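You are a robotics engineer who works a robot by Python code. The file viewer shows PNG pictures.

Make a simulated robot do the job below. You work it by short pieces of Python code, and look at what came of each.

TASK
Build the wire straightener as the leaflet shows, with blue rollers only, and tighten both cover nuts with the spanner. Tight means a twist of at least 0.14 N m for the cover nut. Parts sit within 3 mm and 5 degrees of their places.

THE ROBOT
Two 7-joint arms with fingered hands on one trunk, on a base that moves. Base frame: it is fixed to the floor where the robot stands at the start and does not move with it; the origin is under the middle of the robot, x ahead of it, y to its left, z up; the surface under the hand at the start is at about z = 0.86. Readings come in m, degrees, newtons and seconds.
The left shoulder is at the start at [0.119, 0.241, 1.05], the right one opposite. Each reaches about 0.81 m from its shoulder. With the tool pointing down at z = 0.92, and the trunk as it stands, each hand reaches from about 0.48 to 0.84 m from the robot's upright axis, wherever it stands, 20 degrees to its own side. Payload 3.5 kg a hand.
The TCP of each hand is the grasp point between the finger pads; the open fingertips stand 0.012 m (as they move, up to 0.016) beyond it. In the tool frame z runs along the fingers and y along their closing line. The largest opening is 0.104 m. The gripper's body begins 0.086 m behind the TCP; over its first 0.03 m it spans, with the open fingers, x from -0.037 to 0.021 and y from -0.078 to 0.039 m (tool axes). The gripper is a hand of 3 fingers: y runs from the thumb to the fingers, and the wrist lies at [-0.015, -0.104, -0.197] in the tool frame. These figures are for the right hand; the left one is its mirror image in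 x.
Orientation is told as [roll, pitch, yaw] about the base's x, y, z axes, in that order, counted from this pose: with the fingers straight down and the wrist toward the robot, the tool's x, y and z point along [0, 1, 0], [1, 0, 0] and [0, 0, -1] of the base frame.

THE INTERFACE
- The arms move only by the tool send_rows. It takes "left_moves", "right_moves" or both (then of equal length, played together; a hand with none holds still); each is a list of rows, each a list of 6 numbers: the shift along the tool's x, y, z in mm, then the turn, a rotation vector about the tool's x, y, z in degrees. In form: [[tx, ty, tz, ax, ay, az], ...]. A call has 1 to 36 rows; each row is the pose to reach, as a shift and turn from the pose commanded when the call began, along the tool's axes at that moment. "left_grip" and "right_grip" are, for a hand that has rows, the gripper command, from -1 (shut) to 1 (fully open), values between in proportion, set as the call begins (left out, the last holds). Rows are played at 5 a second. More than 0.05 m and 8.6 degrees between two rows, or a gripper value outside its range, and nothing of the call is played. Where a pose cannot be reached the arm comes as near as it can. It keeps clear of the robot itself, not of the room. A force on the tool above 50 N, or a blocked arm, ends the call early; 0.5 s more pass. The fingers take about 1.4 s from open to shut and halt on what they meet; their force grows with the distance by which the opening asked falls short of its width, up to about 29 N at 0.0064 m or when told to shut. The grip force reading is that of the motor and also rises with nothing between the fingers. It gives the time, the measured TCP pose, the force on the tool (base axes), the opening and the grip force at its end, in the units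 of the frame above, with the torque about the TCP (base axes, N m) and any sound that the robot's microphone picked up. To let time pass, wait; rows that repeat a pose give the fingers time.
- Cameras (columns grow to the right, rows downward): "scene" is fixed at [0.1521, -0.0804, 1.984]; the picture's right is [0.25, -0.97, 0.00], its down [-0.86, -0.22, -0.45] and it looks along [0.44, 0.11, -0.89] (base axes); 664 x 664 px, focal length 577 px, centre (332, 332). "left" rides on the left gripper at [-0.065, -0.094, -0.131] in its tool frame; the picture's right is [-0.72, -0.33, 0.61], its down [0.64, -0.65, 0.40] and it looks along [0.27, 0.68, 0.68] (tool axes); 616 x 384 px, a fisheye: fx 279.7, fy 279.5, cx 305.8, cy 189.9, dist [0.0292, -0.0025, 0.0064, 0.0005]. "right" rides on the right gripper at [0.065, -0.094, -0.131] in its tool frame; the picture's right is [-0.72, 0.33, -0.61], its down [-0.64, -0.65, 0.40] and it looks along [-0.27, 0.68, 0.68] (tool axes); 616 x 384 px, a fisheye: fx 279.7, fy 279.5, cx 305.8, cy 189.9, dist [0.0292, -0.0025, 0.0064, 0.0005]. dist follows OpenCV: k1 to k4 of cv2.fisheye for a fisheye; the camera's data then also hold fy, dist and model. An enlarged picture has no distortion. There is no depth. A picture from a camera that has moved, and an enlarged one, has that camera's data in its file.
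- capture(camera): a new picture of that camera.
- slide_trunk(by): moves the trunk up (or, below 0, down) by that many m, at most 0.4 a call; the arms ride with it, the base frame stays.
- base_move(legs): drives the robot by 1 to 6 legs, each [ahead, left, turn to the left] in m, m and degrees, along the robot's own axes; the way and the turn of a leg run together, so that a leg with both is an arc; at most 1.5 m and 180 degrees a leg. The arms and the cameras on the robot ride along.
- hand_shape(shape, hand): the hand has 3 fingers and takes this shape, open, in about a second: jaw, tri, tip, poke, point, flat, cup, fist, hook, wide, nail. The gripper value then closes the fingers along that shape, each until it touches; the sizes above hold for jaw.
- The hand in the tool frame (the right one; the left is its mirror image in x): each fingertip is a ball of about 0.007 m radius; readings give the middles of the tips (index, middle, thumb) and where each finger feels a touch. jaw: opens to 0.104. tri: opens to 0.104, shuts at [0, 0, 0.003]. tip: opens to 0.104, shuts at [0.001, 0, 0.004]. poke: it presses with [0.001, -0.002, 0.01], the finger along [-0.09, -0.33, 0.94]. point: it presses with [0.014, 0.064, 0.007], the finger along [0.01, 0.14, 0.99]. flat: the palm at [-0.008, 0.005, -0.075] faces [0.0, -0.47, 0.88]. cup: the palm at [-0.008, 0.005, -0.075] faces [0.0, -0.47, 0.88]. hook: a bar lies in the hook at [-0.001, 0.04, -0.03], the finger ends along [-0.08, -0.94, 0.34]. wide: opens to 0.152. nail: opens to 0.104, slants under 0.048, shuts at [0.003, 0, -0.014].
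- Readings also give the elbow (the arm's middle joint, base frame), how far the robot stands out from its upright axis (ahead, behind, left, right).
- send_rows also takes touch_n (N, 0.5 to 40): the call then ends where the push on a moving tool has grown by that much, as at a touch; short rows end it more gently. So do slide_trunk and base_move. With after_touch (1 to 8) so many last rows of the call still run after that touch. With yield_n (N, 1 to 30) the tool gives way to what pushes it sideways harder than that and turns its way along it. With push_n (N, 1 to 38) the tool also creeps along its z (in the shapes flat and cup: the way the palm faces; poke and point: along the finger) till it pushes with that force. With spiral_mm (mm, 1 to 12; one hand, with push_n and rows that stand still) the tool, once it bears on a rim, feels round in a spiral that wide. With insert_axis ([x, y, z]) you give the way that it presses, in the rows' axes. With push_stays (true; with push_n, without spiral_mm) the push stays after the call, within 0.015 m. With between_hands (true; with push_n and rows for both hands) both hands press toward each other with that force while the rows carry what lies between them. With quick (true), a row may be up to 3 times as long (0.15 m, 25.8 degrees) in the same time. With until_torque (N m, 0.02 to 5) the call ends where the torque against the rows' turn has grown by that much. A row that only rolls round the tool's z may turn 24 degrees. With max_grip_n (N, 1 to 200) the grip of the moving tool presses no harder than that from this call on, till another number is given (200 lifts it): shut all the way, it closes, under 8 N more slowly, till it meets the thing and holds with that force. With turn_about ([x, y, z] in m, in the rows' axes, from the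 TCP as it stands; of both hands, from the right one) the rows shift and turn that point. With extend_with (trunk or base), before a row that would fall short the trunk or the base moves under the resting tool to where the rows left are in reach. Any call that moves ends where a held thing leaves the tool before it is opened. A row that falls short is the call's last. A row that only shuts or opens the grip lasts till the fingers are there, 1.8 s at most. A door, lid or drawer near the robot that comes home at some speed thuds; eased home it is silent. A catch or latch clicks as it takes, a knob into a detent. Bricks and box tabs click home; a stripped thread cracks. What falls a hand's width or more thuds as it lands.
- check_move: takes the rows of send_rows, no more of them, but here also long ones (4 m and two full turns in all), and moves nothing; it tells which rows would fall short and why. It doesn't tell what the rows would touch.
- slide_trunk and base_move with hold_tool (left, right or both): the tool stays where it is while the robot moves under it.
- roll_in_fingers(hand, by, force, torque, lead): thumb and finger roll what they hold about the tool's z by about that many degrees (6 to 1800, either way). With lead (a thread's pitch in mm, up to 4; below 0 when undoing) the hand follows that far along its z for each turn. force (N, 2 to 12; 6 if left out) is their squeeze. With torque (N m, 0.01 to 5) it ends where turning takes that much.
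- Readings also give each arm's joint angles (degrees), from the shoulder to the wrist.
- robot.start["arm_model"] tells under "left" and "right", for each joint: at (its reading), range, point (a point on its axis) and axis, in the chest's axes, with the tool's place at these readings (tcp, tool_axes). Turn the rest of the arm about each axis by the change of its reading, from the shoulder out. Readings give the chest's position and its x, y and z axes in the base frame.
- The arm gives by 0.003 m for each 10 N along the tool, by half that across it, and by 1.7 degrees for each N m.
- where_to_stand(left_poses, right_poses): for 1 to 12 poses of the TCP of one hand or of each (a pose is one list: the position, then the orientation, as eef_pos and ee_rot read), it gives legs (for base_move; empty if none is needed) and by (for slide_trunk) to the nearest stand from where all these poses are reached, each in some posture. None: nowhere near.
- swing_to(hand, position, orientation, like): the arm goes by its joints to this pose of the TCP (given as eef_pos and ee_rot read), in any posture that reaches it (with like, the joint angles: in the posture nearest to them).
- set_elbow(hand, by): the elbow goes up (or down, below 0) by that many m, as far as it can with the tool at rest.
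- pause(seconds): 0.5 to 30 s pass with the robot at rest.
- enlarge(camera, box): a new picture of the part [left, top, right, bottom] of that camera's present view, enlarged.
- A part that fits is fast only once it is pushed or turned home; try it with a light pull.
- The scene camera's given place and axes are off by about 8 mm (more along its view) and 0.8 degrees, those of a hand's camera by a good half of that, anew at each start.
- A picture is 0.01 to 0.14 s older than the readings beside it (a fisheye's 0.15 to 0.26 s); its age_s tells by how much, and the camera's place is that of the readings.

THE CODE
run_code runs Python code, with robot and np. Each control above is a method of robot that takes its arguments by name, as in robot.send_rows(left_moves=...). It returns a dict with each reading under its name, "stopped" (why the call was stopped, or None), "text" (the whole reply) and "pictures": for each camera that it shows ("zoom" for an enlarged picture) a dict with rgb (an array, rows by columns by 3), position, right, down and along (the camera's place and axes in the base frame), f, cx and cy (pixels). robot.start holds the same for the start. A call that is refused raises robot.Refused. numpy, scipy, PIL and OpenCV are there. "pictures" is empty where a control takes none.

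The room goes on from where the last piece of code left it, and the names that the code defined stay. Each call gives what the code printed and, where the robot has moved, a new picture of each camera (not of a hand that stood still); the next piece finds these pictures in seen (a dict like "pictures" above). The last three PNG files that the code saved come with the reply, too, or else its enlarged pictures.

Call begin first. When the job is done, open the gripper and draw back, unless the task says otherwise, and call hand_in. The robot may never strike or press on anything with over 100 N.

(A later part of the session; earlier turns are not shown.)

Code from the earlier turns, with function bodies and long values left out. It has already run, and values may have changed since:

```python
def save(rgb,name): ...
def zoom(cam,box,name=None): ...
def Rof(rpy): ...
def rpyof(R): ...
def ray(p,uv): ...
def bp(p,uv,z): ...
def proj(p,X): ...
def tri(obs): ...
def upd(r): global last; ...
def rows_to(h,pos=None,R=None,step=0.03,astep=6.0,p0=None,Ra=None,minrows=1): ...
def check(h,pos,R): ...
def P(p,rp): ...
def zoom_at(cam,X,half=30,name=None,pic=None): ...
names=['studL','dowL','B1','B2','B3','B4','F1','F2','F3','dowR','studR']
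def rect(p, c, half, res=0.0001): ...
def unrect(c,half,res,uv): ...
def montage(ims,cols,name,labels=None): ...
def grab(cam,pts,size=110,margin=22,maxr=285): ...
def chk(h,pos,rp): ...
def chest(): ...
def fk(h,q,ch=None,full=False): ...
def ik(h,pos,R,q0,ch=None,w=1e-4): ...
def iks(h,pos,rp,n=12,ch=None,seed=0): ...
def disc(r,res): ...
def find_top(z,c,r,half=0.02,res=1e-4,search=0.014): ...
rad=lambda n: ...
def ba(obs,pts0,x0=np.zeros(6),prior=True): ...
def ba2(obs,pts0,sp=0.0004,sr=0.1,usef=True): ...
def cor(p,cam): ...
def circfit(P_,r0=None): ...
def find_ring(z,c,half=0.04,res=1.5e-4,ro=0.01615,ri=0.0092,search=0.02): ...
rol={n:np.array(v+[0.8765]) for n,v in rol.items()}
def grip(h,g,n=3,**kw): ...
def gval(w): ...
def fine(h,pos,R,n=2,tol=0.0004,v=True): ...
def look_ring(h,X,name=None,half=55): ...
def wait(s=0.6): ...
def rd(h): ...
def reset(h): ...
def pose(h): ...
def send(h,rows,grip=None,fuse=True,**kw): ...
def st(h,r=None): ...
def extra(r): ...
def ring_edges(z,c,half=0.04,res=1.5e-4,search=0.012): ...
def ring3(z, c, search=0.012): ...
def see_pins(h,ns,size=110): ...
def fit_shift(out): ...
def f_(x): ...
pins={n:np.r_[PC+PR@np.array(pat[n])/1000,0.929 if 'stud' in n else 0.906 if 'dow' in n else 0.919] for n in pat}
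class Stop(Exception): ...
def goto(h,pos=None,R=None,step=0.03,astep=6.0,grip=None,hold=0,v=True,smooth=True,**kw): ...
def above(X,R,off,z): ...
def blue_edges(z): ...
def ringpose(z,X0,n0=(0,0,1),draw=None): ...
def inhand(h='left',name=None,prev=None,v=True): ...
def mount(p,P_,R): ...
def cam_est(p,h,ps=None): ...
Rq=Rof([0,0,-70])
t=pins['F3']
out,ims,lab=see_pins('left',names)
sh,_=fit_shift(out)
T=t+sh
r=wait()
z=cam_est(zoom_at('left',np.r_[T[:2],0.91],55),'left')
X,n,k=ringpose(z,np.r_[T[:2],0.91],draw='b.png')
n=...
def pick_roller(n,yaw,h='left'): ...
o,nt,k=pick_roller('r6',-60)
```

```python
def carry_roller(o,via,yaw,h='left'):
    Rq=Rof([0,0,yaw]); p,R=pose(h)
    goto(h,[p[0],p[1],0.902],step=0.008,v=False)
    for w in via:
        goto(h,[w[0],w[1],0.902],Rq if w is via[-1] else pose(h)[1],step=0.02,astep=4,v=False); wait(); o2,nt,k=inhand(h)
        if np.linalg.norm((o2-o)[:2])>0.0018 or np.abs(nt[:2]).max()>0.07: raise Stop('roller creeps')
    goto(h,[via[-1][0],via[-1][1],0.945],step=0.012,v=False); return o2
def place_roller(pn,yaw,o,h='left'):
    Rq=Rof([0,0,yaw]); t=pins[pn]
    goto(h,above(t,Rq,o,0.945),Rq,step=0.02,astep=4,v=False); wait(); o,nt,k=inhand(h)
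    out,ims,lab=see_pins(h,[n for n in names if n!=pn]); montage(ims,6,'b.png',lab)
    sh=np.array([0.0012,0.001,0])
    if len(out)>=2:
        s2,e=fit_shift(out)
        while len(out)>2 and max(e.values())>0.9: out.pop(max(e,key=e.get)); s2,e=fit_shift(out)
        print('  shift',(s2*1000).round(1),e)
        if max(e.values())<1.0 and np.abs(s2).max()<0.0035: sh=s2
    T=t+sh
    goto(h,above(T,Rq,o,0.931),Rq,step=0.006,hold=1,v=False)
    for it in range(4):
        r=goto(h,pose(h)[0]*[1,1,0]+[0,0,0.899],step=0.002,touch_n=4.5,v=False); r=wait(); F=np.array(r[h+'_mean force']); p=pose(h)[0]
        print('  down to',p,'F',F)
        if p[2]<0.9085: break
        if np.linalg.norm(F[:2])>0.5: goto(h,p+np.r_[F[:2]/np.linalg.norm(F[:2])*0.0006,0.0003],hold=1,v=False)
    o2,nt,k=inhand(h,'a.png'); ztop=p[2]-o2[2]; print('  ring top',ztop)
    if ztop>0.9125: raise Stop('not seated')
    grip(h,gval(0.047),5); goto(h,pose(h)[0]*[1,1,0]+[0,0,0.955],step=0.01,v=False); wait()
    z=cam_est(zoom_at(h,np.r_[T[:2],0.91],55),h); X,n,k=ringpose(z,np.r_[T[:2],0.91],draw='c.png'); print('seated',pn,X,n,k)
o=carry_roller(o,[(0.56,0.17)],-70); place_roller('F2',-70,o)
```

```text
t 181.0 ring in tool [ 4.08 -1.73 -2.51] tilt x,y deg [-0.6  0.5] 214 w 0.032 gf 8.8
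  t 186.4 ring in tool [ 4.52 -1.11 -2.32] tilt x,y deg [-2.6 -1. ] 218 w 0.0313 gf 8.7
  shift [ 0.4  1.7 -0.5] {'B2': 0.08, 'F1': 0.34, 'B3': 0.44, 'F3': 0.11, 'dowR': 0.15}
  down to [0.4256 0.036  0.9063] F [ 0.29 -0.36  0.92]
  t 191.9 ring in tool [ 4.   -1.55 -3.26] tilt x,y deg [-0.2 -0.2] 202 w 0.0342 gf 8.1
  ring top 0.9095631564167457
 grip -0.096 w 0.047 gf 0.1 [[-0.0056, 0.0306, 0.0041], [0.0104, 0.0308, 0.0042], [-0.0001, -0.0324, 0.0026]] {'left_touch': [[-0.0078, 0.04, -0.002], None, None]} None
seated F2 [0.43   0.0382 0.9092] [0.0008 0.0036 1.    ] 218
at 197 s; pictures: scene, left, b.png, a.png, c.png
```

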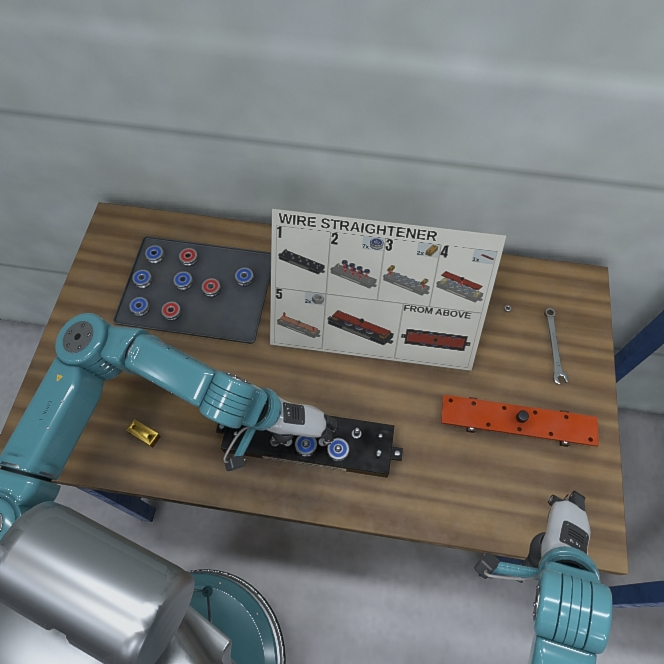

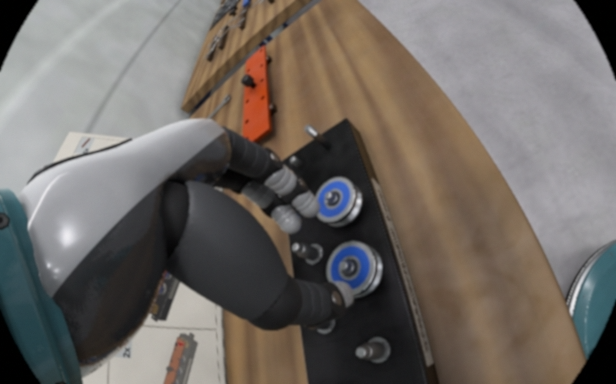

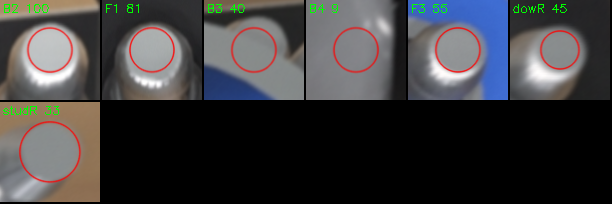

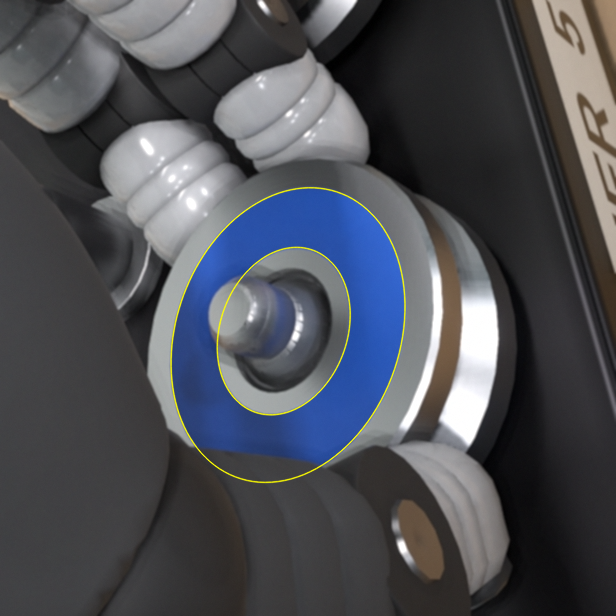

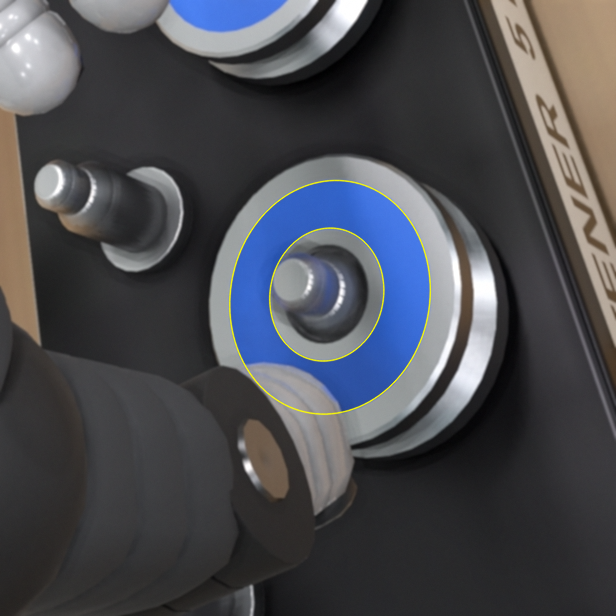

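```python
zt_=zoom('scene',[105,220,275,360])
offs=np.array([0.6403,0.2655,0])-bp(zt_,(483,472),0.88)*[1,1,0]; print(offs)
corners=[bp(zt_,uv,0.868)+offs for uv in [(33,464),(152,122),(672,187),(581,543)]]; print(np.array(corners))
reds=[bp(zt_,uv,0.88)+offs for uv in [(325,195),(414,315),(258,406)]]
for n,uv in {'r1':(191,186),'r2':(143,282),'r3':(132,391),'r4':(304,289),'r7':(543,273)}.items(): print(n,bp(zt_,uv,0.88)+offs,rol[n]); rol[n][:2]=(bp(zt_,uv,0.88)+offs)[:2]
left=['r1','r2','r3','r4','r7']
def clear(n,yaw,others):
    R=Rof([0,0,yaw]); c=rol[n]-R@[0.002,-0.001,0]; m=[]
    for tip in([-0.006,0.035,0],[0.011,0.035,0],[0,-0.036,0]):
        q=(c+R@tip)[:2]
        for o_ in others: m.append(np.linalg.norm(q-o_[:2])-0.02-0.009)
        for i in range(4):
            a,b=corners[i][:2],corners[(i+1)%4][:2]; u=(b-a)/np.linalg.norm(b-a); m.append(abs(u[0]*(q-a)[1]-u[1]*(q-a)[0])-0.004-0.006)
    return min(m)
for n in left: print(n,[(y,round(1000*clear(n,y,reds+[rol[k] for k in left if k!=n]))) for y in range(-80,41,10)])
```

```text
[-0.009  -0.0128  0.    ]
[[0.5875 0.5145 0.868 ]
 [0.8217 0.5418 0.868 ]
 [0.8552 0.2232 0.868 ]
 [0.6176 0.2029 0.868 ]]
r1 [0.7772 0.4946 0.88  ] [0.7765 0.4893 0.88  ]
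r2 [0.7081 0.4958 0.88  ] [0.707  0.4903 0.88  ]
r3 [0.6395 0.4733 0.88  ] [0.6395 0.4687 0.88  ]
r4 [0.7269 0.4042 0.88  ] [0.7257 0.4003 0.88  ]
r7 [0.7717 0.2745 0.88  ] [0.7708 0.2707 0.88  ]
r1 [(-80, -3), (-70, -2), (-60, 0), (-50, 4), (-40, 8), (-30, 5), (-20, 3), (-10, 2), (0, 2), (10, 3), (20, 2), (30, 3), (40, 4)]
r2 [(-80, -8), (-70, -9), (-60, -9), (-50, -6), (-40, -1), (-30, 3), (-20, 3), (-10, 3), (0, 5), (10, 3), (20, 4), (30, 0), (40, -5)]
r3 [(-80, 2), (-70, 3), (-60, 6), (-50, 9), (-40, 12), (-30, 8), (-20, 5), (-10, 4), (0, 3), (10, 3), (20, 4), (30, 6), (40, 7)]
r4 [(-80, 1), (-70, 2), (-60, 5), (-50, 10), (-40, 12), (-30, 7), (-20, 2), (-10, 0), (0, -1), (10, 1), (20, -1), (30, 0), (40, 3)]
r7 [(-80, 12), (-70, 11), (-60, 12), (-50, 14), (-40, 16), (-30, 20), (-20, 25), (-10, 30), (0, 31), (10, 31), (20, 31), (30, 32), (40, 26)]
at 197 s; pictures: 394_zoom.png
```

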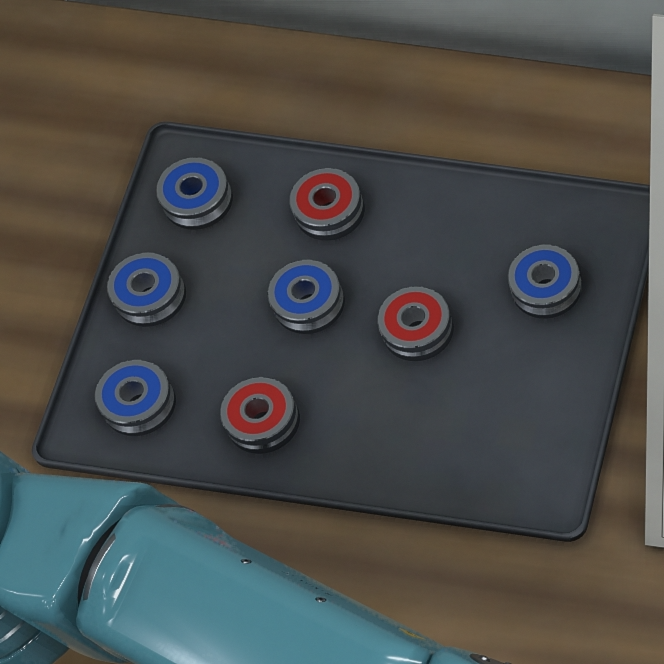

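```python
def pick_roller(n,yaw,h='left',F=6.5):
    Rp=Rof([0,0,yaw]); X=rol[n]; off=(0.0022,-0.001)
    goto(h,above(X,Rp,off,0.96),Rp,grip=gval(0.054),v=False)
    goto(h,above(X,Rp,off,0.90),Rp,step=0.02,v=False); wait()
    z=cam_est(zoom_at(h,X,55),h); X,k,im=ring3(z,X); X,_,k=ringpose(z,X); print(n,'at',X,k); assert k>150
    zt=X[2]
    goto(h,above(X,Rp,off,zt+0.008),Rp,step=0.008,v=False)
    r=goto(h,above(X,Rp,off,zt-0.004),Rp,step=0.002,touch_n=3,hold=1,v=False); wait(); o,_,_=inhand(h)
    if r['stopped']: print('  touched',r.get(h+'_touch'))
    if o[2]>-0.002: raise Stop('too high')
    d=np.array([o[0]-off[0],o[1]-off[1],0])*1000
    if np.abs(d).max()>0.6: send(h,[np.r_[d,0,0,0]]*2)
    grip(h,-1,7,max_grip_n=F); wait(); inhand(h)
    goto(h,pose(h)[0]+[0,0,0.005],step=0.002,v=False); wait(1.0); return inhand(h,'a.png')
o,nt,k=pick_roller('r3',-40)
o=carry_roller(o,[(0.58,0.33),(0.56,0.18)],-70); place_roller('F1',-70,o)
```

```text
r3 at [0.6394 0.4685 0.8809] 240
  t 206.0 ring in tool [ 3.2  -1.06 -4.26] tilt x,y deg [0.2 0.1] 238 w 0.0524 gf 0.1
 grip -1 w 0.0311 gf 5.8 [[-0.0057, 0.0204, 0.0044], [0.0109, 0.0232, 0.0046], [-0.0004, -0.0257, 0.0029]] {'left_touch': [[-0.0042, 0.0175, 0.0046], [0.0095, 0.0178, 0.0042], [0.0009, -0.0202, 0.0032]]} None
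  t 209.3 ring in tool [ 3.88 -1.83 -3.74] tilt x,y deg [0.2 0.1] 211 w 0.0308 gf 6.7
  t 211.8 ring in tool [ 3.91 -1.83 -3.45] tilt x,y deg [ 1.4 -0. ] 210 w 0.0306 gf 6.3
  t 216.6 ring in tool [ 4.01 -1.42 -3.55] tilt x,y deg [-0.  -1.2] 219 w 0.0317 gf 5.9
  t 219.8 ring in tool [ 4.24 -1.25 -3.32] tilt x,y deg [-0.1 -1.2] 218 w 0.0317 gf 6.2
  t 225.1 ring in tool [ 4.19 -1.58 -3.08] tilt x,y deg [-3.  -0.6] 216 w 0.0313 gf 5.7
  shift [2.2 1.2 0.1] {'dowL': 0.46, 'B1': 0.32, 'B2': 0.41, 'F2': 0.3}
  down to [0.4215 0.095  0.9066] F [-0.65 -0.92  0.83]
  t 230.8 ring in tool [ 3.66 -1.82 -3.68] tilt x,y deg [-0.5  0.2] 200 w 0.031 gf 6.9
  ring top 0.9102831749095284
 grip -0.096 w 0.046 gf 0.0 [[-0.0061, 0.0291, 0.0033], [0.0113, 0.0307, 0.0039], [-0.0002, -0.0316, 0.003]] {'left_touch': [[-0.008, 0.04, -0.0035], None, None]} None
seated F1 [0.4248 0.0973 0.9091] [0.0006 0.0059 1.    ] 220
at 236 s; pictures: scene, left, b.png, a.png, c.png
```

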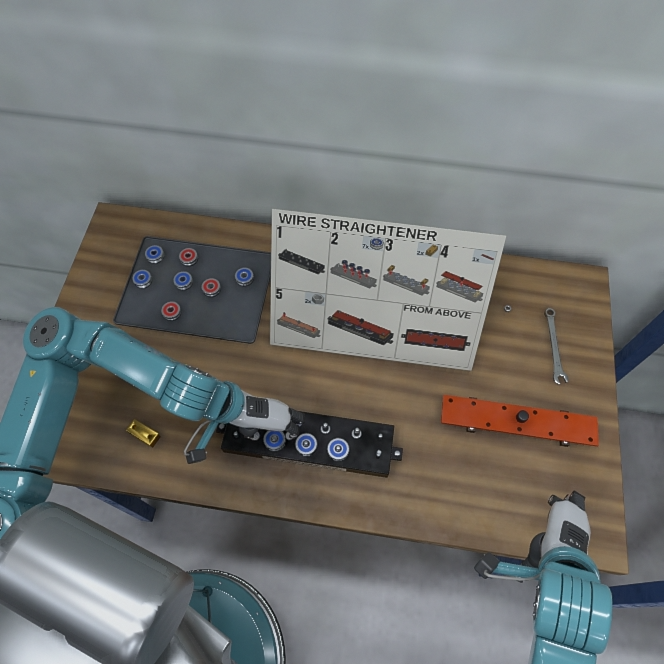

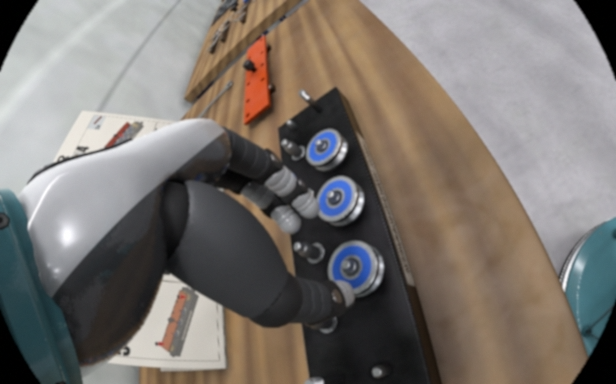

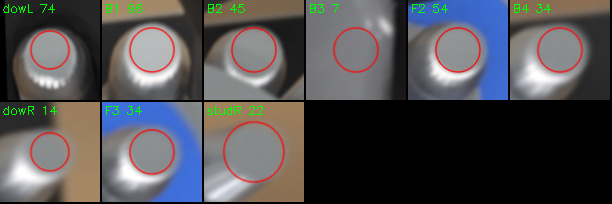

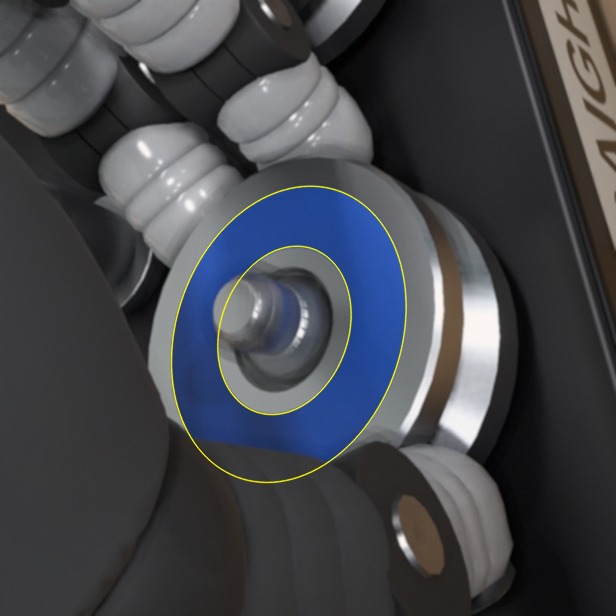

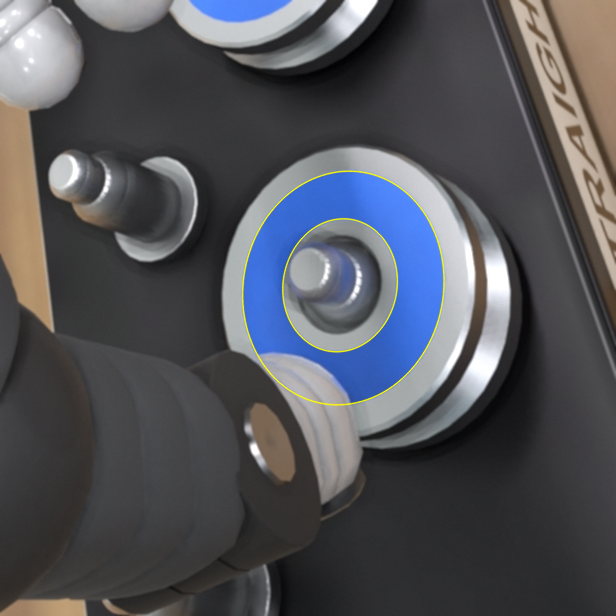

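```python
for n,X in {'r1':(0.7765,0.4895),'r2':(0.7072,0.4905),'r4':(0.7262,0.4010),'r7':(0.7712,0.2725)}.items(): rol[n][:2]=X
_pr=place_roller
import inspect
def place_roller(pn,yaw,o,h='left',ow=0.045):
    Rq=Rof([0,0,yaw]); t=pins[pn]
    goto(h,above(t,Rq,o,0.945),Rq,step=0.02,astep=4,v=False); wait(); o,nt,k=inhand(h)
    out,ims,lab=see_pins(h,[n for n in names if n!=pn]); montage(ims,6,'b.png',lab)
    sh=np.array([0.0012,0.0013,0])
    if len(out)>=2:
        s2,e=fit_shift(out)
        while len(out)>2 and max(e.values())>0.9: out.pop(max(e,key=e.get)); s2,e=fit_shift(out)
        print('  shift',(s2*1000).round(1),e)
        if max(e.values())<1.0 and np.abs(s2).max()<0.0035: sh=s2
    T=t+sh
    goto(h,above(T,Rq,o,0.931),Rq,step=0.006,hold=1,v=False)
    for it in range(4):
        r=goto(h,pose(h)[0]*[1,1,0]+[0,0,0.899],step=0.002,touch_n=4.5,v=False); r=wait(); F=np.array(r[h+'_mean force']); p=pose(h)[0]
        print('  down to',p,'F',F,r.get(h+'_touch'))
        if p[2]<0.9085: break
        if np.linalg.norm(F[:2])>0.5: goto(h,p+np.r_[F[:2]/np.linalg.norm(F[:2])*0.0006,0.0003],hold=1,v=False)
    o2,nt,k=inhand(h,'a.png'); ztop=p[2]-o2[2]; print('  ring top',ztop)
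    if ztop>0.9125: raise Stop('not seated')
    grip(h,gval(ow),5); r=goto(h,pose(h)[0]*[1,1,0]+[0,0,0.925],step=0.005,v=False); goto(h,pose(h)[0]*[1,1,0]+[0,0,0.955],step=0.015,v=False); wait()
    z=cam_est(zoom_at(h,np.r_[T[:2],0.91],55),h); X,n,k=ringpose(z,np.r_[T[:2],0.91],draw='c.png'); print('seated',pn,X,n,k)
chk('left',list(pins['B4'][:2])+[0.905],[0,0,-76])
o,nt,k=pick_roller('r4',-42)
o=carry_roller(o,[(0.60,0.31),(0.56,0.15)],-76); place_roller('B4',-76,o)
```

```text
[np.float64(0.47642655206758405), np.float64(-0.0491093720485254), 0.905] [0, 0, -76] every row is in reach
r4 at [0.7248 0.4011 0.8822] 240
  t 244.7 ring in tool [ 1.9  -1.21 -4.36] tilt x,y deg [-0.2  0. ] 233 w 0.0534 gf 0.0
 grip -1 w 0.0314 gf 4.8 [[-0.0064, 0.0224, 0.0053], [0.0117, 0.0231, 0.0038], [0.0007, -0.0261, 0.0031]] {'left_touch': [[-0.0044, 0.0182, 0.0051], [0.0093, 0.0161, 0.0034], [-0.0007, -0.0204, 0.0031]]} None
  t 247.5 ring in tool [ 2.22 -1.47 -4.19] tilt x,y deg [-0.2 -0. ] 212 w 0.0311 gf 5.0
  t 250.0 ring in tool [ 1.94 -2.06 -4.09] tilt x,y deg [-0.7  0.8] 211 w 0.0317 gf 4.8
  t 254.7 ring in tool [ 1.56 -1.85 -3.78] tilt x,y deg [0.4 1. ] 206 w 0.0296 gf 6.6
  t 258.2 ring in tool [ 2.41 -1.41 -3.49] tilt x,y deg [-1.3  0.5] 219 w 0.0294 gf 6.7
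  t 263.8 ring in tool [ 2.51 -1.34 -3.48] tilt x,y deg [-1.7  0.1] 219 w 0.0301 gf 6.2
  shift [ 1.   1.3 -1. ] {'B3': 0.42, 'F3': 0.12, 'F2': 0.1, 'dowR': 0.15, 'studR': 0.22}
  down to [ 0.4752 -0.0496  0.906 ] F [ 0.27 -0.01  0.3 ] [[-0.0044, 0.019, 0.0034], [0.0085, 0.0186, 0.0038], [-0.0009, -0.0193, 0.0034]]
  t 269.7 ring in tool [ 2.31 -1.42 -3.99] tilt x,y deg [-0.  -0.1] 203 w 0.0303 gf 6.4
  ring top 0.9099923852063806
 grip -0.135 w 0.0434 gf 0.0 [[-0.0065, 0.0292, 0.0052], [0.0109, 0.0295, 0.0041], [0.0003, -0.0312, 0.0033]] {} None
seated B4 [ 0.4768 -0.0478  0.9099] [-0.0001  0.0033  1.    ] 222
at 276 s; pictures: scene, left, b.png, a.png, c.png
```

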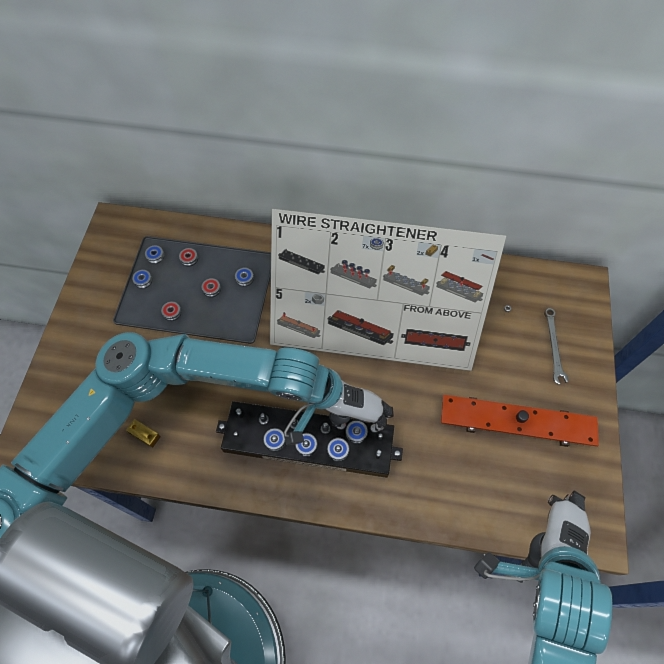

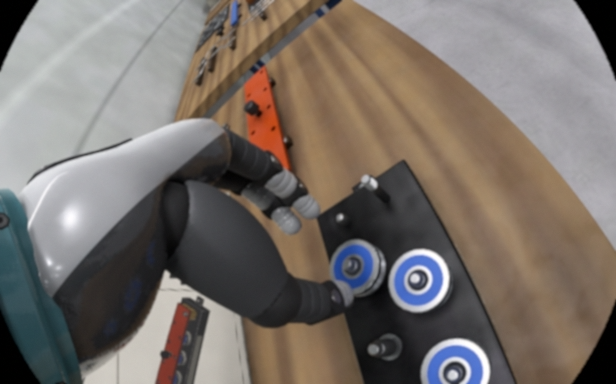

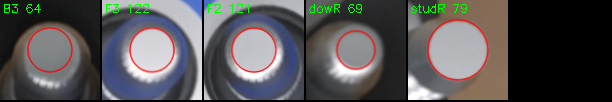

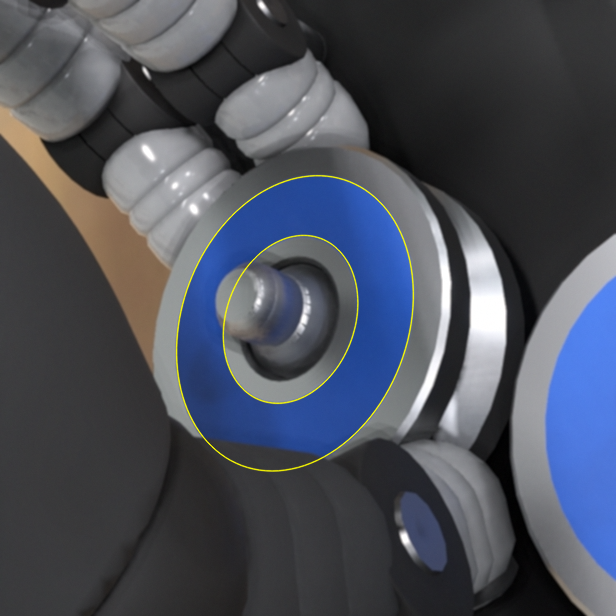

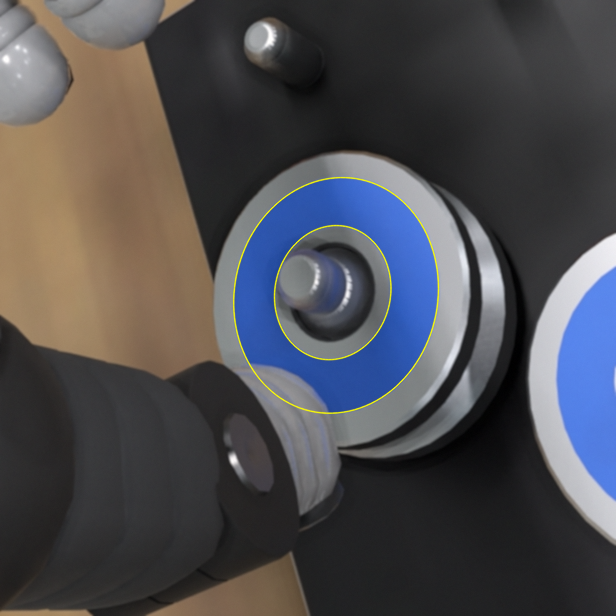

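```python
goto('left',[0.58,0.31,0.96],Rof([0,0,-45]),v=False)
o,nt,k=pick_roller('r7',-35)
o=carry_roller(o,[(0.60,0.29),(0.56,0.15)],-76); place_roller('B3',-76,o)
```

```text
r7 at [0.767  0.2746 0.8821] 226
  t 286.8 ring in tool [ 1.42 -1.08 -3.52] tilt x,y deg [-0.3  0.1] 240 w 0.0524 gf 0.0
 grip -1 w 0.0309 gf 5.7 [[-0.0063, 0.0207, 0.0054], [0.011, 0.0222, 0.0029], [0.0001, -0.0261, 0.0035]] {'left_touch': [[-0.0037, 0.0168, 0.0048], [0.0089, 0.0172, 0.0031], [0.0012, -0.0205, 0.003]]} None
  t 290.4 ring in tool [ 2.48 -2.31 -3.01] tilt x,y deg [-0.3  0.1] 221 w 0.0314 gf 6.6
  t 293.0 ring in tool [ 2.03 -2.21 -2.92] tilt x,y deg [ 0.1 -0. ] 221 w 0.0315 gf 6.2
  t 297.8 ring in tool [ 2.22 -2.16 -2.86] tilt x,y deg [-0.3 -0.2] 221 w 0.0315 gf 6.9
  t 301.5 ring in tool [ 2.36 -2.05 -2.69] tilt x,y deg [-0.3 -0.1] 220 w 0.0315 gf 6.3
  t 306.7 ring in tool [ 2.58 -1.98 -2.57] tilt x,y deg [-0.6 -0.1] 220 w 0.0315 gf 7.2
  shift [ 0.7  1.8 -0.4] {'B2': 0.23, 'F2': 0.32, 'B4': 0.13, 'dowR': 0.35, 'F3': 0.26, 'studR': 0.22, 'F1': 0.43}
  down to [0.4694 0.0099 0.9064] F [-0.45 -0.26  0.7 ] [[-0.005, 0.0167, 0.004], [0.0096, 0.0184, 0.0038], [0.0012, -0.0202, 0.0031]]
  t 312.2 ring in tool [ 2.9  -1.51 -2.99] tilt x,y deg [-0.3 -0. ] 205 w 0.0315 gf 6.8
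  ring top 0.9093947307474953
 grip -0.135 w 0.0442 gf 0.1 [[-0.0057, 0.0289, 0.0044], [0.011, 0.0314, 0.0045], [0.0009, -0.0298, 0.0029]] {'left_touch': [[-0.0065, 0.0405, -0.0008], [0.0073, 0.0464, -0.0004], None]} None
seated B3 [0.4714 0.0119 0.909 ] [0.0026 0.0033 1.    ] 221
at 318 s; pictures: scene, left, b.png, a.png, c.png
```

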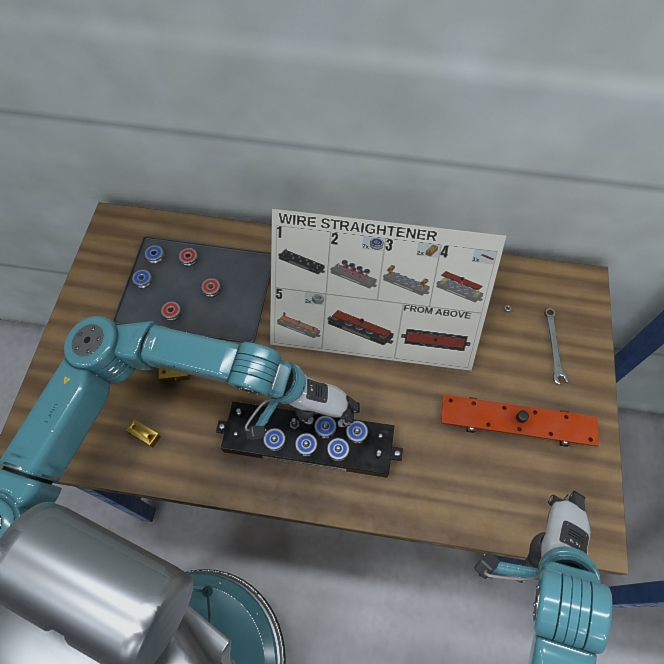

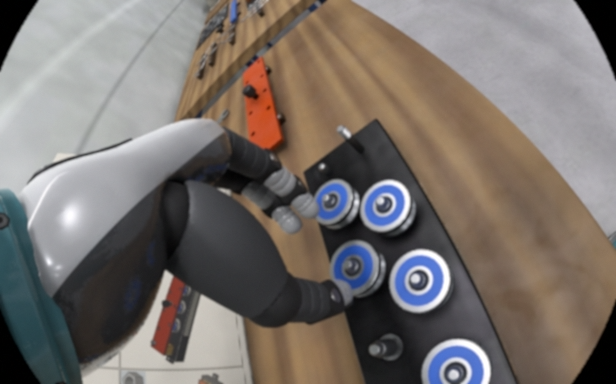

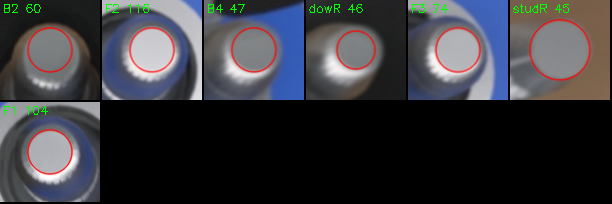

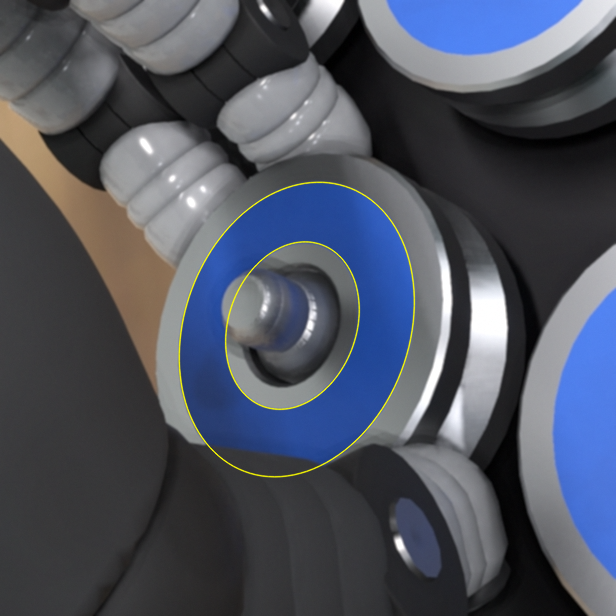

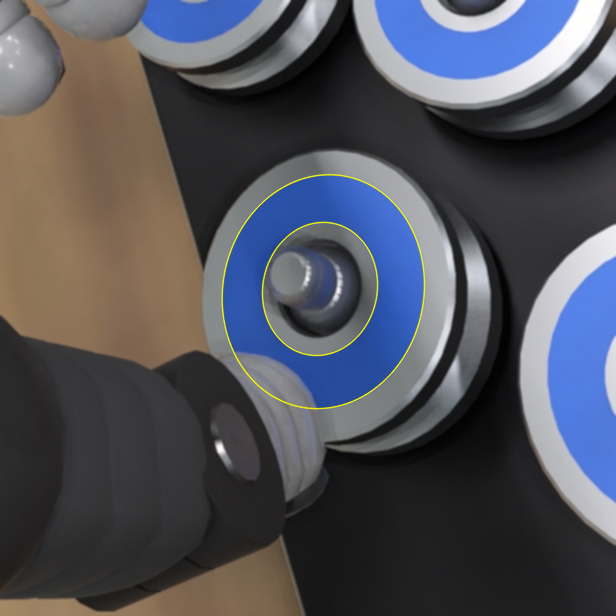

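```python
goto('left',[0.58,0.31,0.96],Rof([0,0,-45]),v=False)
assert chk('left',[0.776,0.488,0.876],[0,0,-38])
o,nt,k=pick_roller('r1',-38)
o=carry_roller(o,[(0.62,0.33),(0.56,0.17)],-76); place_roller('B2',-76,o)
```

```text
[0.776, 0.488, 0.876] [0, 0, -38] every row is in reach
r1 at [0.7736 0.4889 0.8812] 240
  t 329.3 ring in tool [ 2.19 -0.15 -3.63] tilt x,y deg [-0.3 -0. ] 234 w 0.0526 gf 0.0
 grip -1 w 0.0337 gf 6.7 [[-0.0052, 0.0236, 0.0033], [0.0106, 0.0236, 0.0042], [-0.0001, -0.0249, 0.0029]] {'left_touch': [[-0.0053, 0.019, 0.0042], [0.0094, 0.0185, 0.0039], [0.0, -0.0197, 0.0027]]} None
  t 332.6 ring in tool [ 1.31 -0.24 -3.76] tilt x,y deg [-0.2 -0.2] 214 w 0.0337 gf 6.1
  t 335.3 ring in tool [ 1.44 -0.51 -3.46] tilt x,y deg [0.1 0. ] 213 w 0.0333 gf 6.8
  t 340.5 ring in tool [ 1.48 -0.51 -3.5 ] tilt x,y deg [-0.1 -0. ] 217 w 0.033 gf 6.7
  t 344.2 ring in tool [ 1.84 -0.36 -3.4 ] tilt x,y deg [ 0.5 -0.4] 231 w 0.0331 gf 7.0
  t 349.0 ring in tool [ 1.8  -0.57 -3.18] tilt x,y deg [0.4 0. ] 228 w 0.0329 gf 7.0
  shift [ 1.3  0.8 -0.3] {'B1': 0.04, 'F1': 0.43, 'B3': 0.21, 'F2': 0.03, 'F3': 0.29}
  down to [0.4647 0.0703 0.9057] F [-0.57 -0.15  0.7 ] [[-0.0059, 0.0178, 0.0042], [0.0088, 0.018, 0.0038], [-0.0006, -0.0204, 0.003]]
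  t 354.8 ring in tool [ 1.78 -0.78 -3.52] tilt x,y deg [-0.1  0.3] 212 w 0.0329 gf 6.2
  ring top 0.9092217240803602
 grip -0.135 w 0.0442 gf 0.0 [[-0.0061, 0.0292, 0.0041], [0.0105, 0.0309, 0.0038], [0.0007, -0.0308, 0.0033]] {'left_touch': [None, [0.0059, 0.0474, -0.003], None]} None
seated B2 [0.4658 0.0716 0.9094] [0.0002 0.0037 1.    ] 228
at 361 s; pictures: scene, left, b.png, a.png, c.png
```

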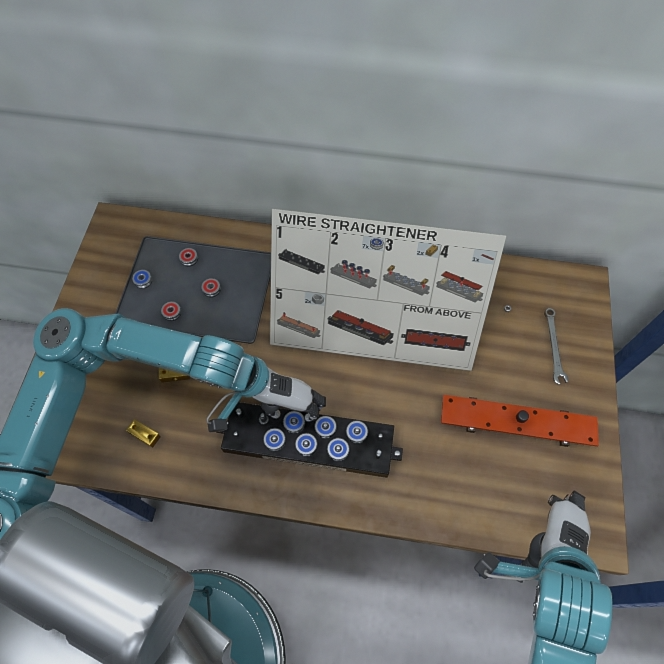

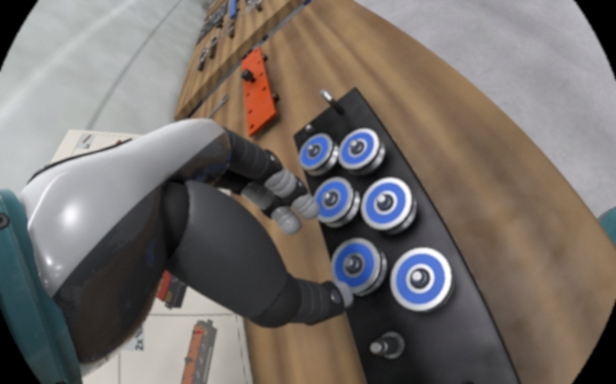

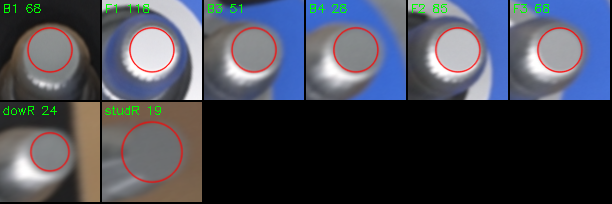

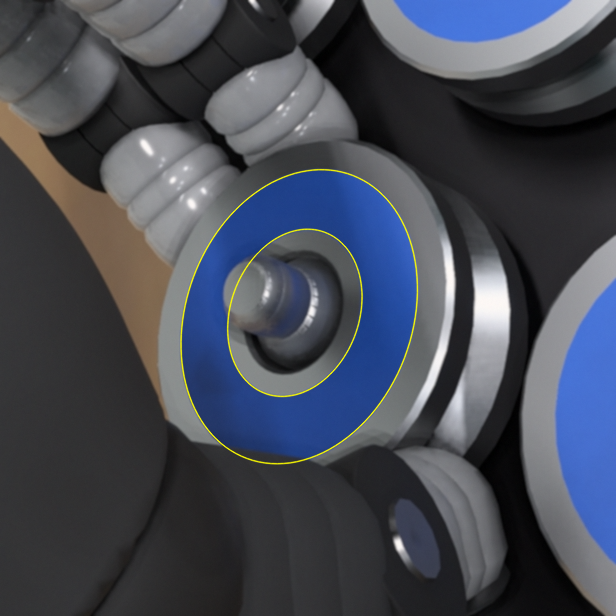

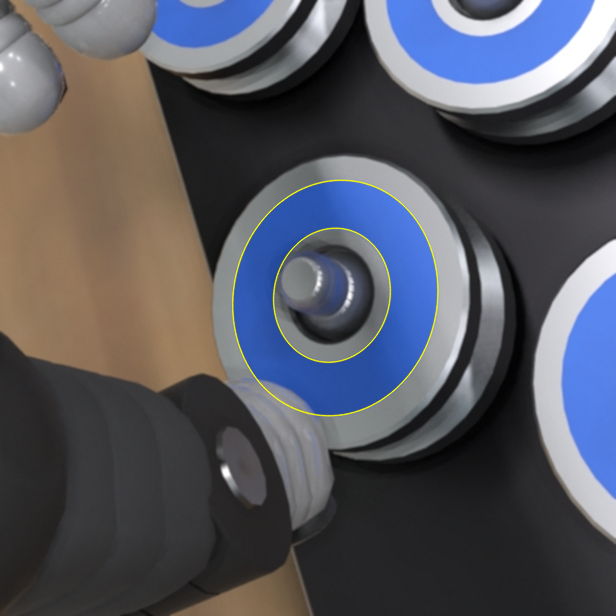

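```python
assert chk('left',[0.459,0.13,0.905],[0,0,-30])
goto('left',[0.58,0.31,0.96],Rof([0,0,-30]),v=False)
o,nt,k=pick_roller('r2',-5)
o=carry_roller(o,[(0.62,0.33),(0.55,0.2)],-30); place_roller('B1',-30,o)
```

```text
[0.459, 0.13, 0.905] [0, 0, -30] every row is in reach
r2 at [0.7061 0.4898 0.8813] 240
  t 371.2 ring in tool [ 2.92 -0.68 -3.45] tilt x,y deg [0.  0.3] 240 w 0.0523 gf 0.0
 grip -1 w 0.0326 gf 7.0 [[-0.0066, 0.0224, 0.0034], [0.0111, 0.024, 0.0041], [-0.0004, -0.0252, 0.0029]] {'left_touch': [[-0.0048, 0.0177, 0.0038], [0.0104, 0.0178, 0.0038], [0.0016, -0.0192, 0.0032]]} None
  t 374.9 ring in tool [ 3.19 -0.51 -3.57] tilt x,y deg [0.  0.3] 220 w 0.0326 gf 6.5
  t 377.5 ring in tool [ 2.78 -0.37 -3.52] tilt x,y deg [ 0.1 -0.2] 220 w 0.0332 gf 6.7
  t 382.8 ring in tool [ 3.01 -1.   -3.62] tilt x,y deg [-1.9  0.8] 218 w 0.0343 gf 6.6
  t 385.8 ring in tool [ 3.15 -0.81 -3.77] tilt x,y deg [-2.   0.4] 220 w 0.0346 gf 6.9
  t 390.4 ring in tool [ 3.74 -1.08 -3.28] tilt x,y deg [-1.8  1.6] 212 w 0.0323 gf 6.3
  shift [ 0.1  1.  -0.6] {'studL': 0.46, 'dowL': 0.51, 'B2': 0.26, 'F1': 0.18, 'B3': 0.25, 'F2': 0.13, 'F3': 0.12, 'dowR': 0.25}
  down to [0.4585 0.1272 0.9213] F [-2.58  1.28 -2.35] [[-0.0037, 0.0163, 0.0042], [0.0097, 0.0167, 0.0032], [0.0011, -0.0198, 0.0027]]
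  down to [0.4582 0.1274 0.9066] F [-0.35  0.9  -0.35] [[-0.004, 0.0164, 0.0043], [0.01, 0.0181, 0.0033], [0.0, -0.0201, 0.0034]]
  t 398.4 ring in tool [ 3.61 -1.29 -4.25] tilt x,y deg [-0.3 -0.2] 201 w 0.0342 gf 6.6
  ring top 0.9108523108415356
 grip -0.135 w 0.0436 gf 0.2 [[-0.0065, 0.0285, 0.0043], [0.0116, 0.0292, 0.0038], [-0.0014, -0.0299, 0.0029]] {} None
seated B1 [0.4596 0.1306 0.9103] [0.0006 0.0021 1.    ] 219
at 404 s; pictures: scene, left, b.png, a.png, c.png
```

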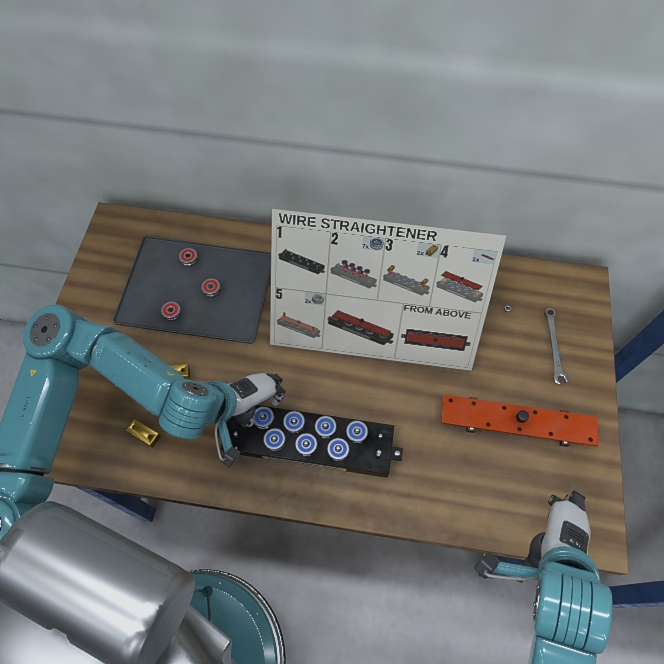

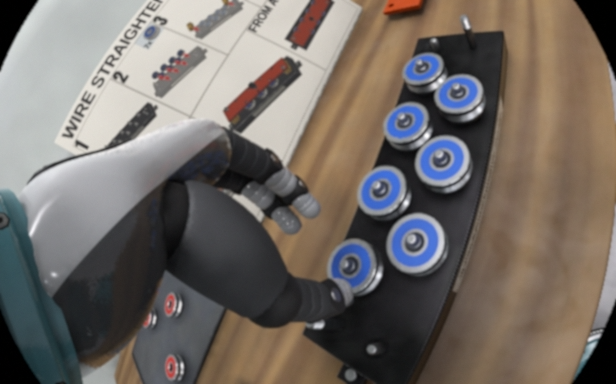

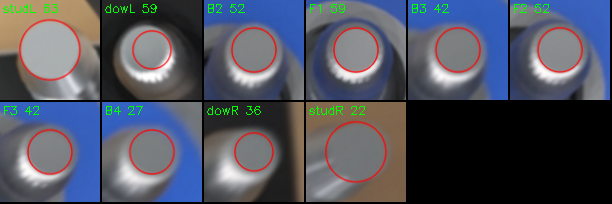

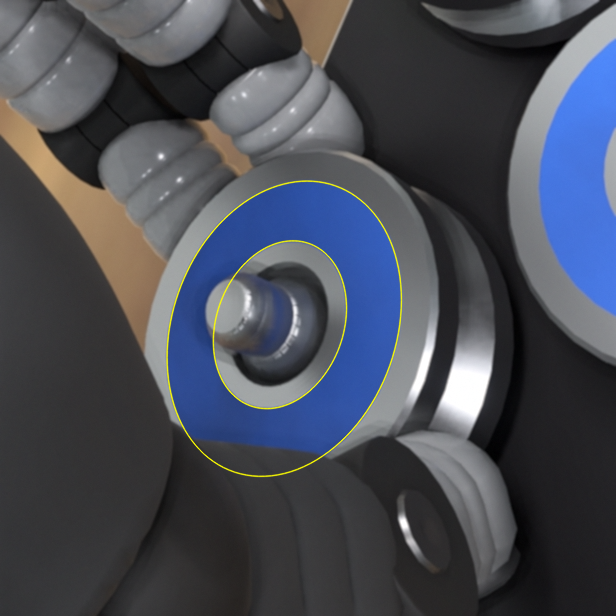

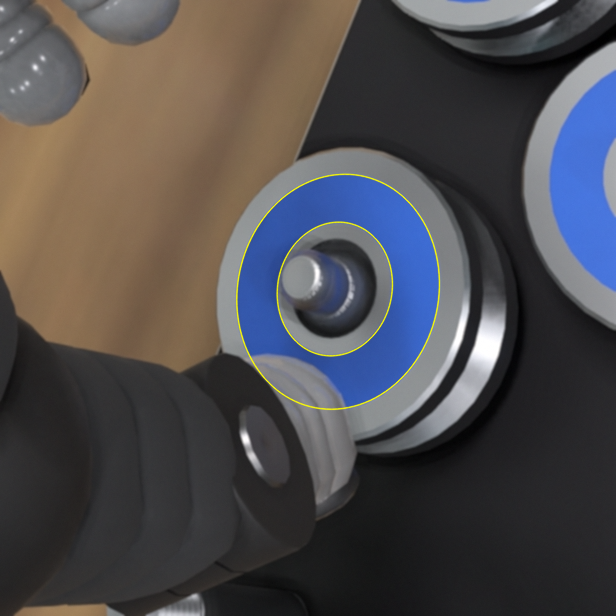

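```python
goto('left',[0.55,0.10,1.0],Rof([0,-15,-25])); wait()
p=robot.capture(camera='left')['pictures']['left']; save(p['rgb'],'a.png')
```

```text
left t 405.9 est [0.5499 0.0996 0.9998] read [0.5495, 0.0986, 0.999] [-0.1, -14.9, -25.4] F [0.6, 0.1, -0.8] T [0.01, -0.01, 0.03] w 0.0436 gf 0.1 stop None
at 407 s; pictures: scene, left, a.png
```

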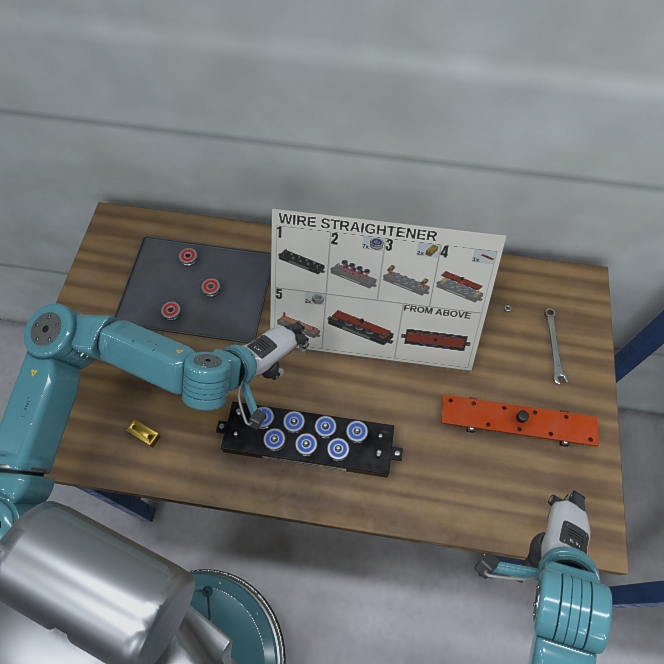

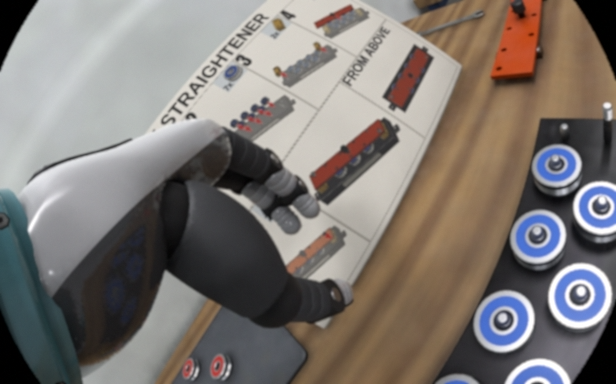

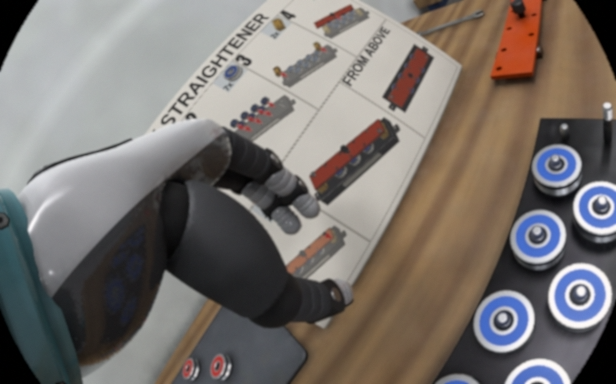

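```python
z=zoom('scene',[378,238,448,308]); save(z['rgb'],'a.png')
z=zoom('left',[255,5,355,105]); save(np.rot90(z['rgb'],0),'b.png')
goto('left',[0.50,0.2,1.0],Rof([0,0,-40]),v=False)
goto('left',[0.50,0.40,0.95],Rof([0,0,-40]),grip=gval(0.04)); wait()
blk={'b1':np.array([0.511,0.340,0.88]),'b2':np.array([0.372,0.353,0.88])}
bv=[grab('left',blk,margin=54)]
montage([rect(cam_est(z,'left'),blk[n],0.05,2e-4) for n,z in bv[0]['z'].items()],2,'c.png',list(bv[0]['z']))
```

```text
left t 410.9 est [0.5    0.3999 0.95  ] read [0.5, 0.3997, 0.9502] [0.0, -0.1, -40.3] F [0.4, 0.9, 0.3] T [0.01, 0.0, 0.0] w 0.0413 gf 0.1 stop None
at 411 s; pictures: scene, left, a.png, b.png, c.png
```

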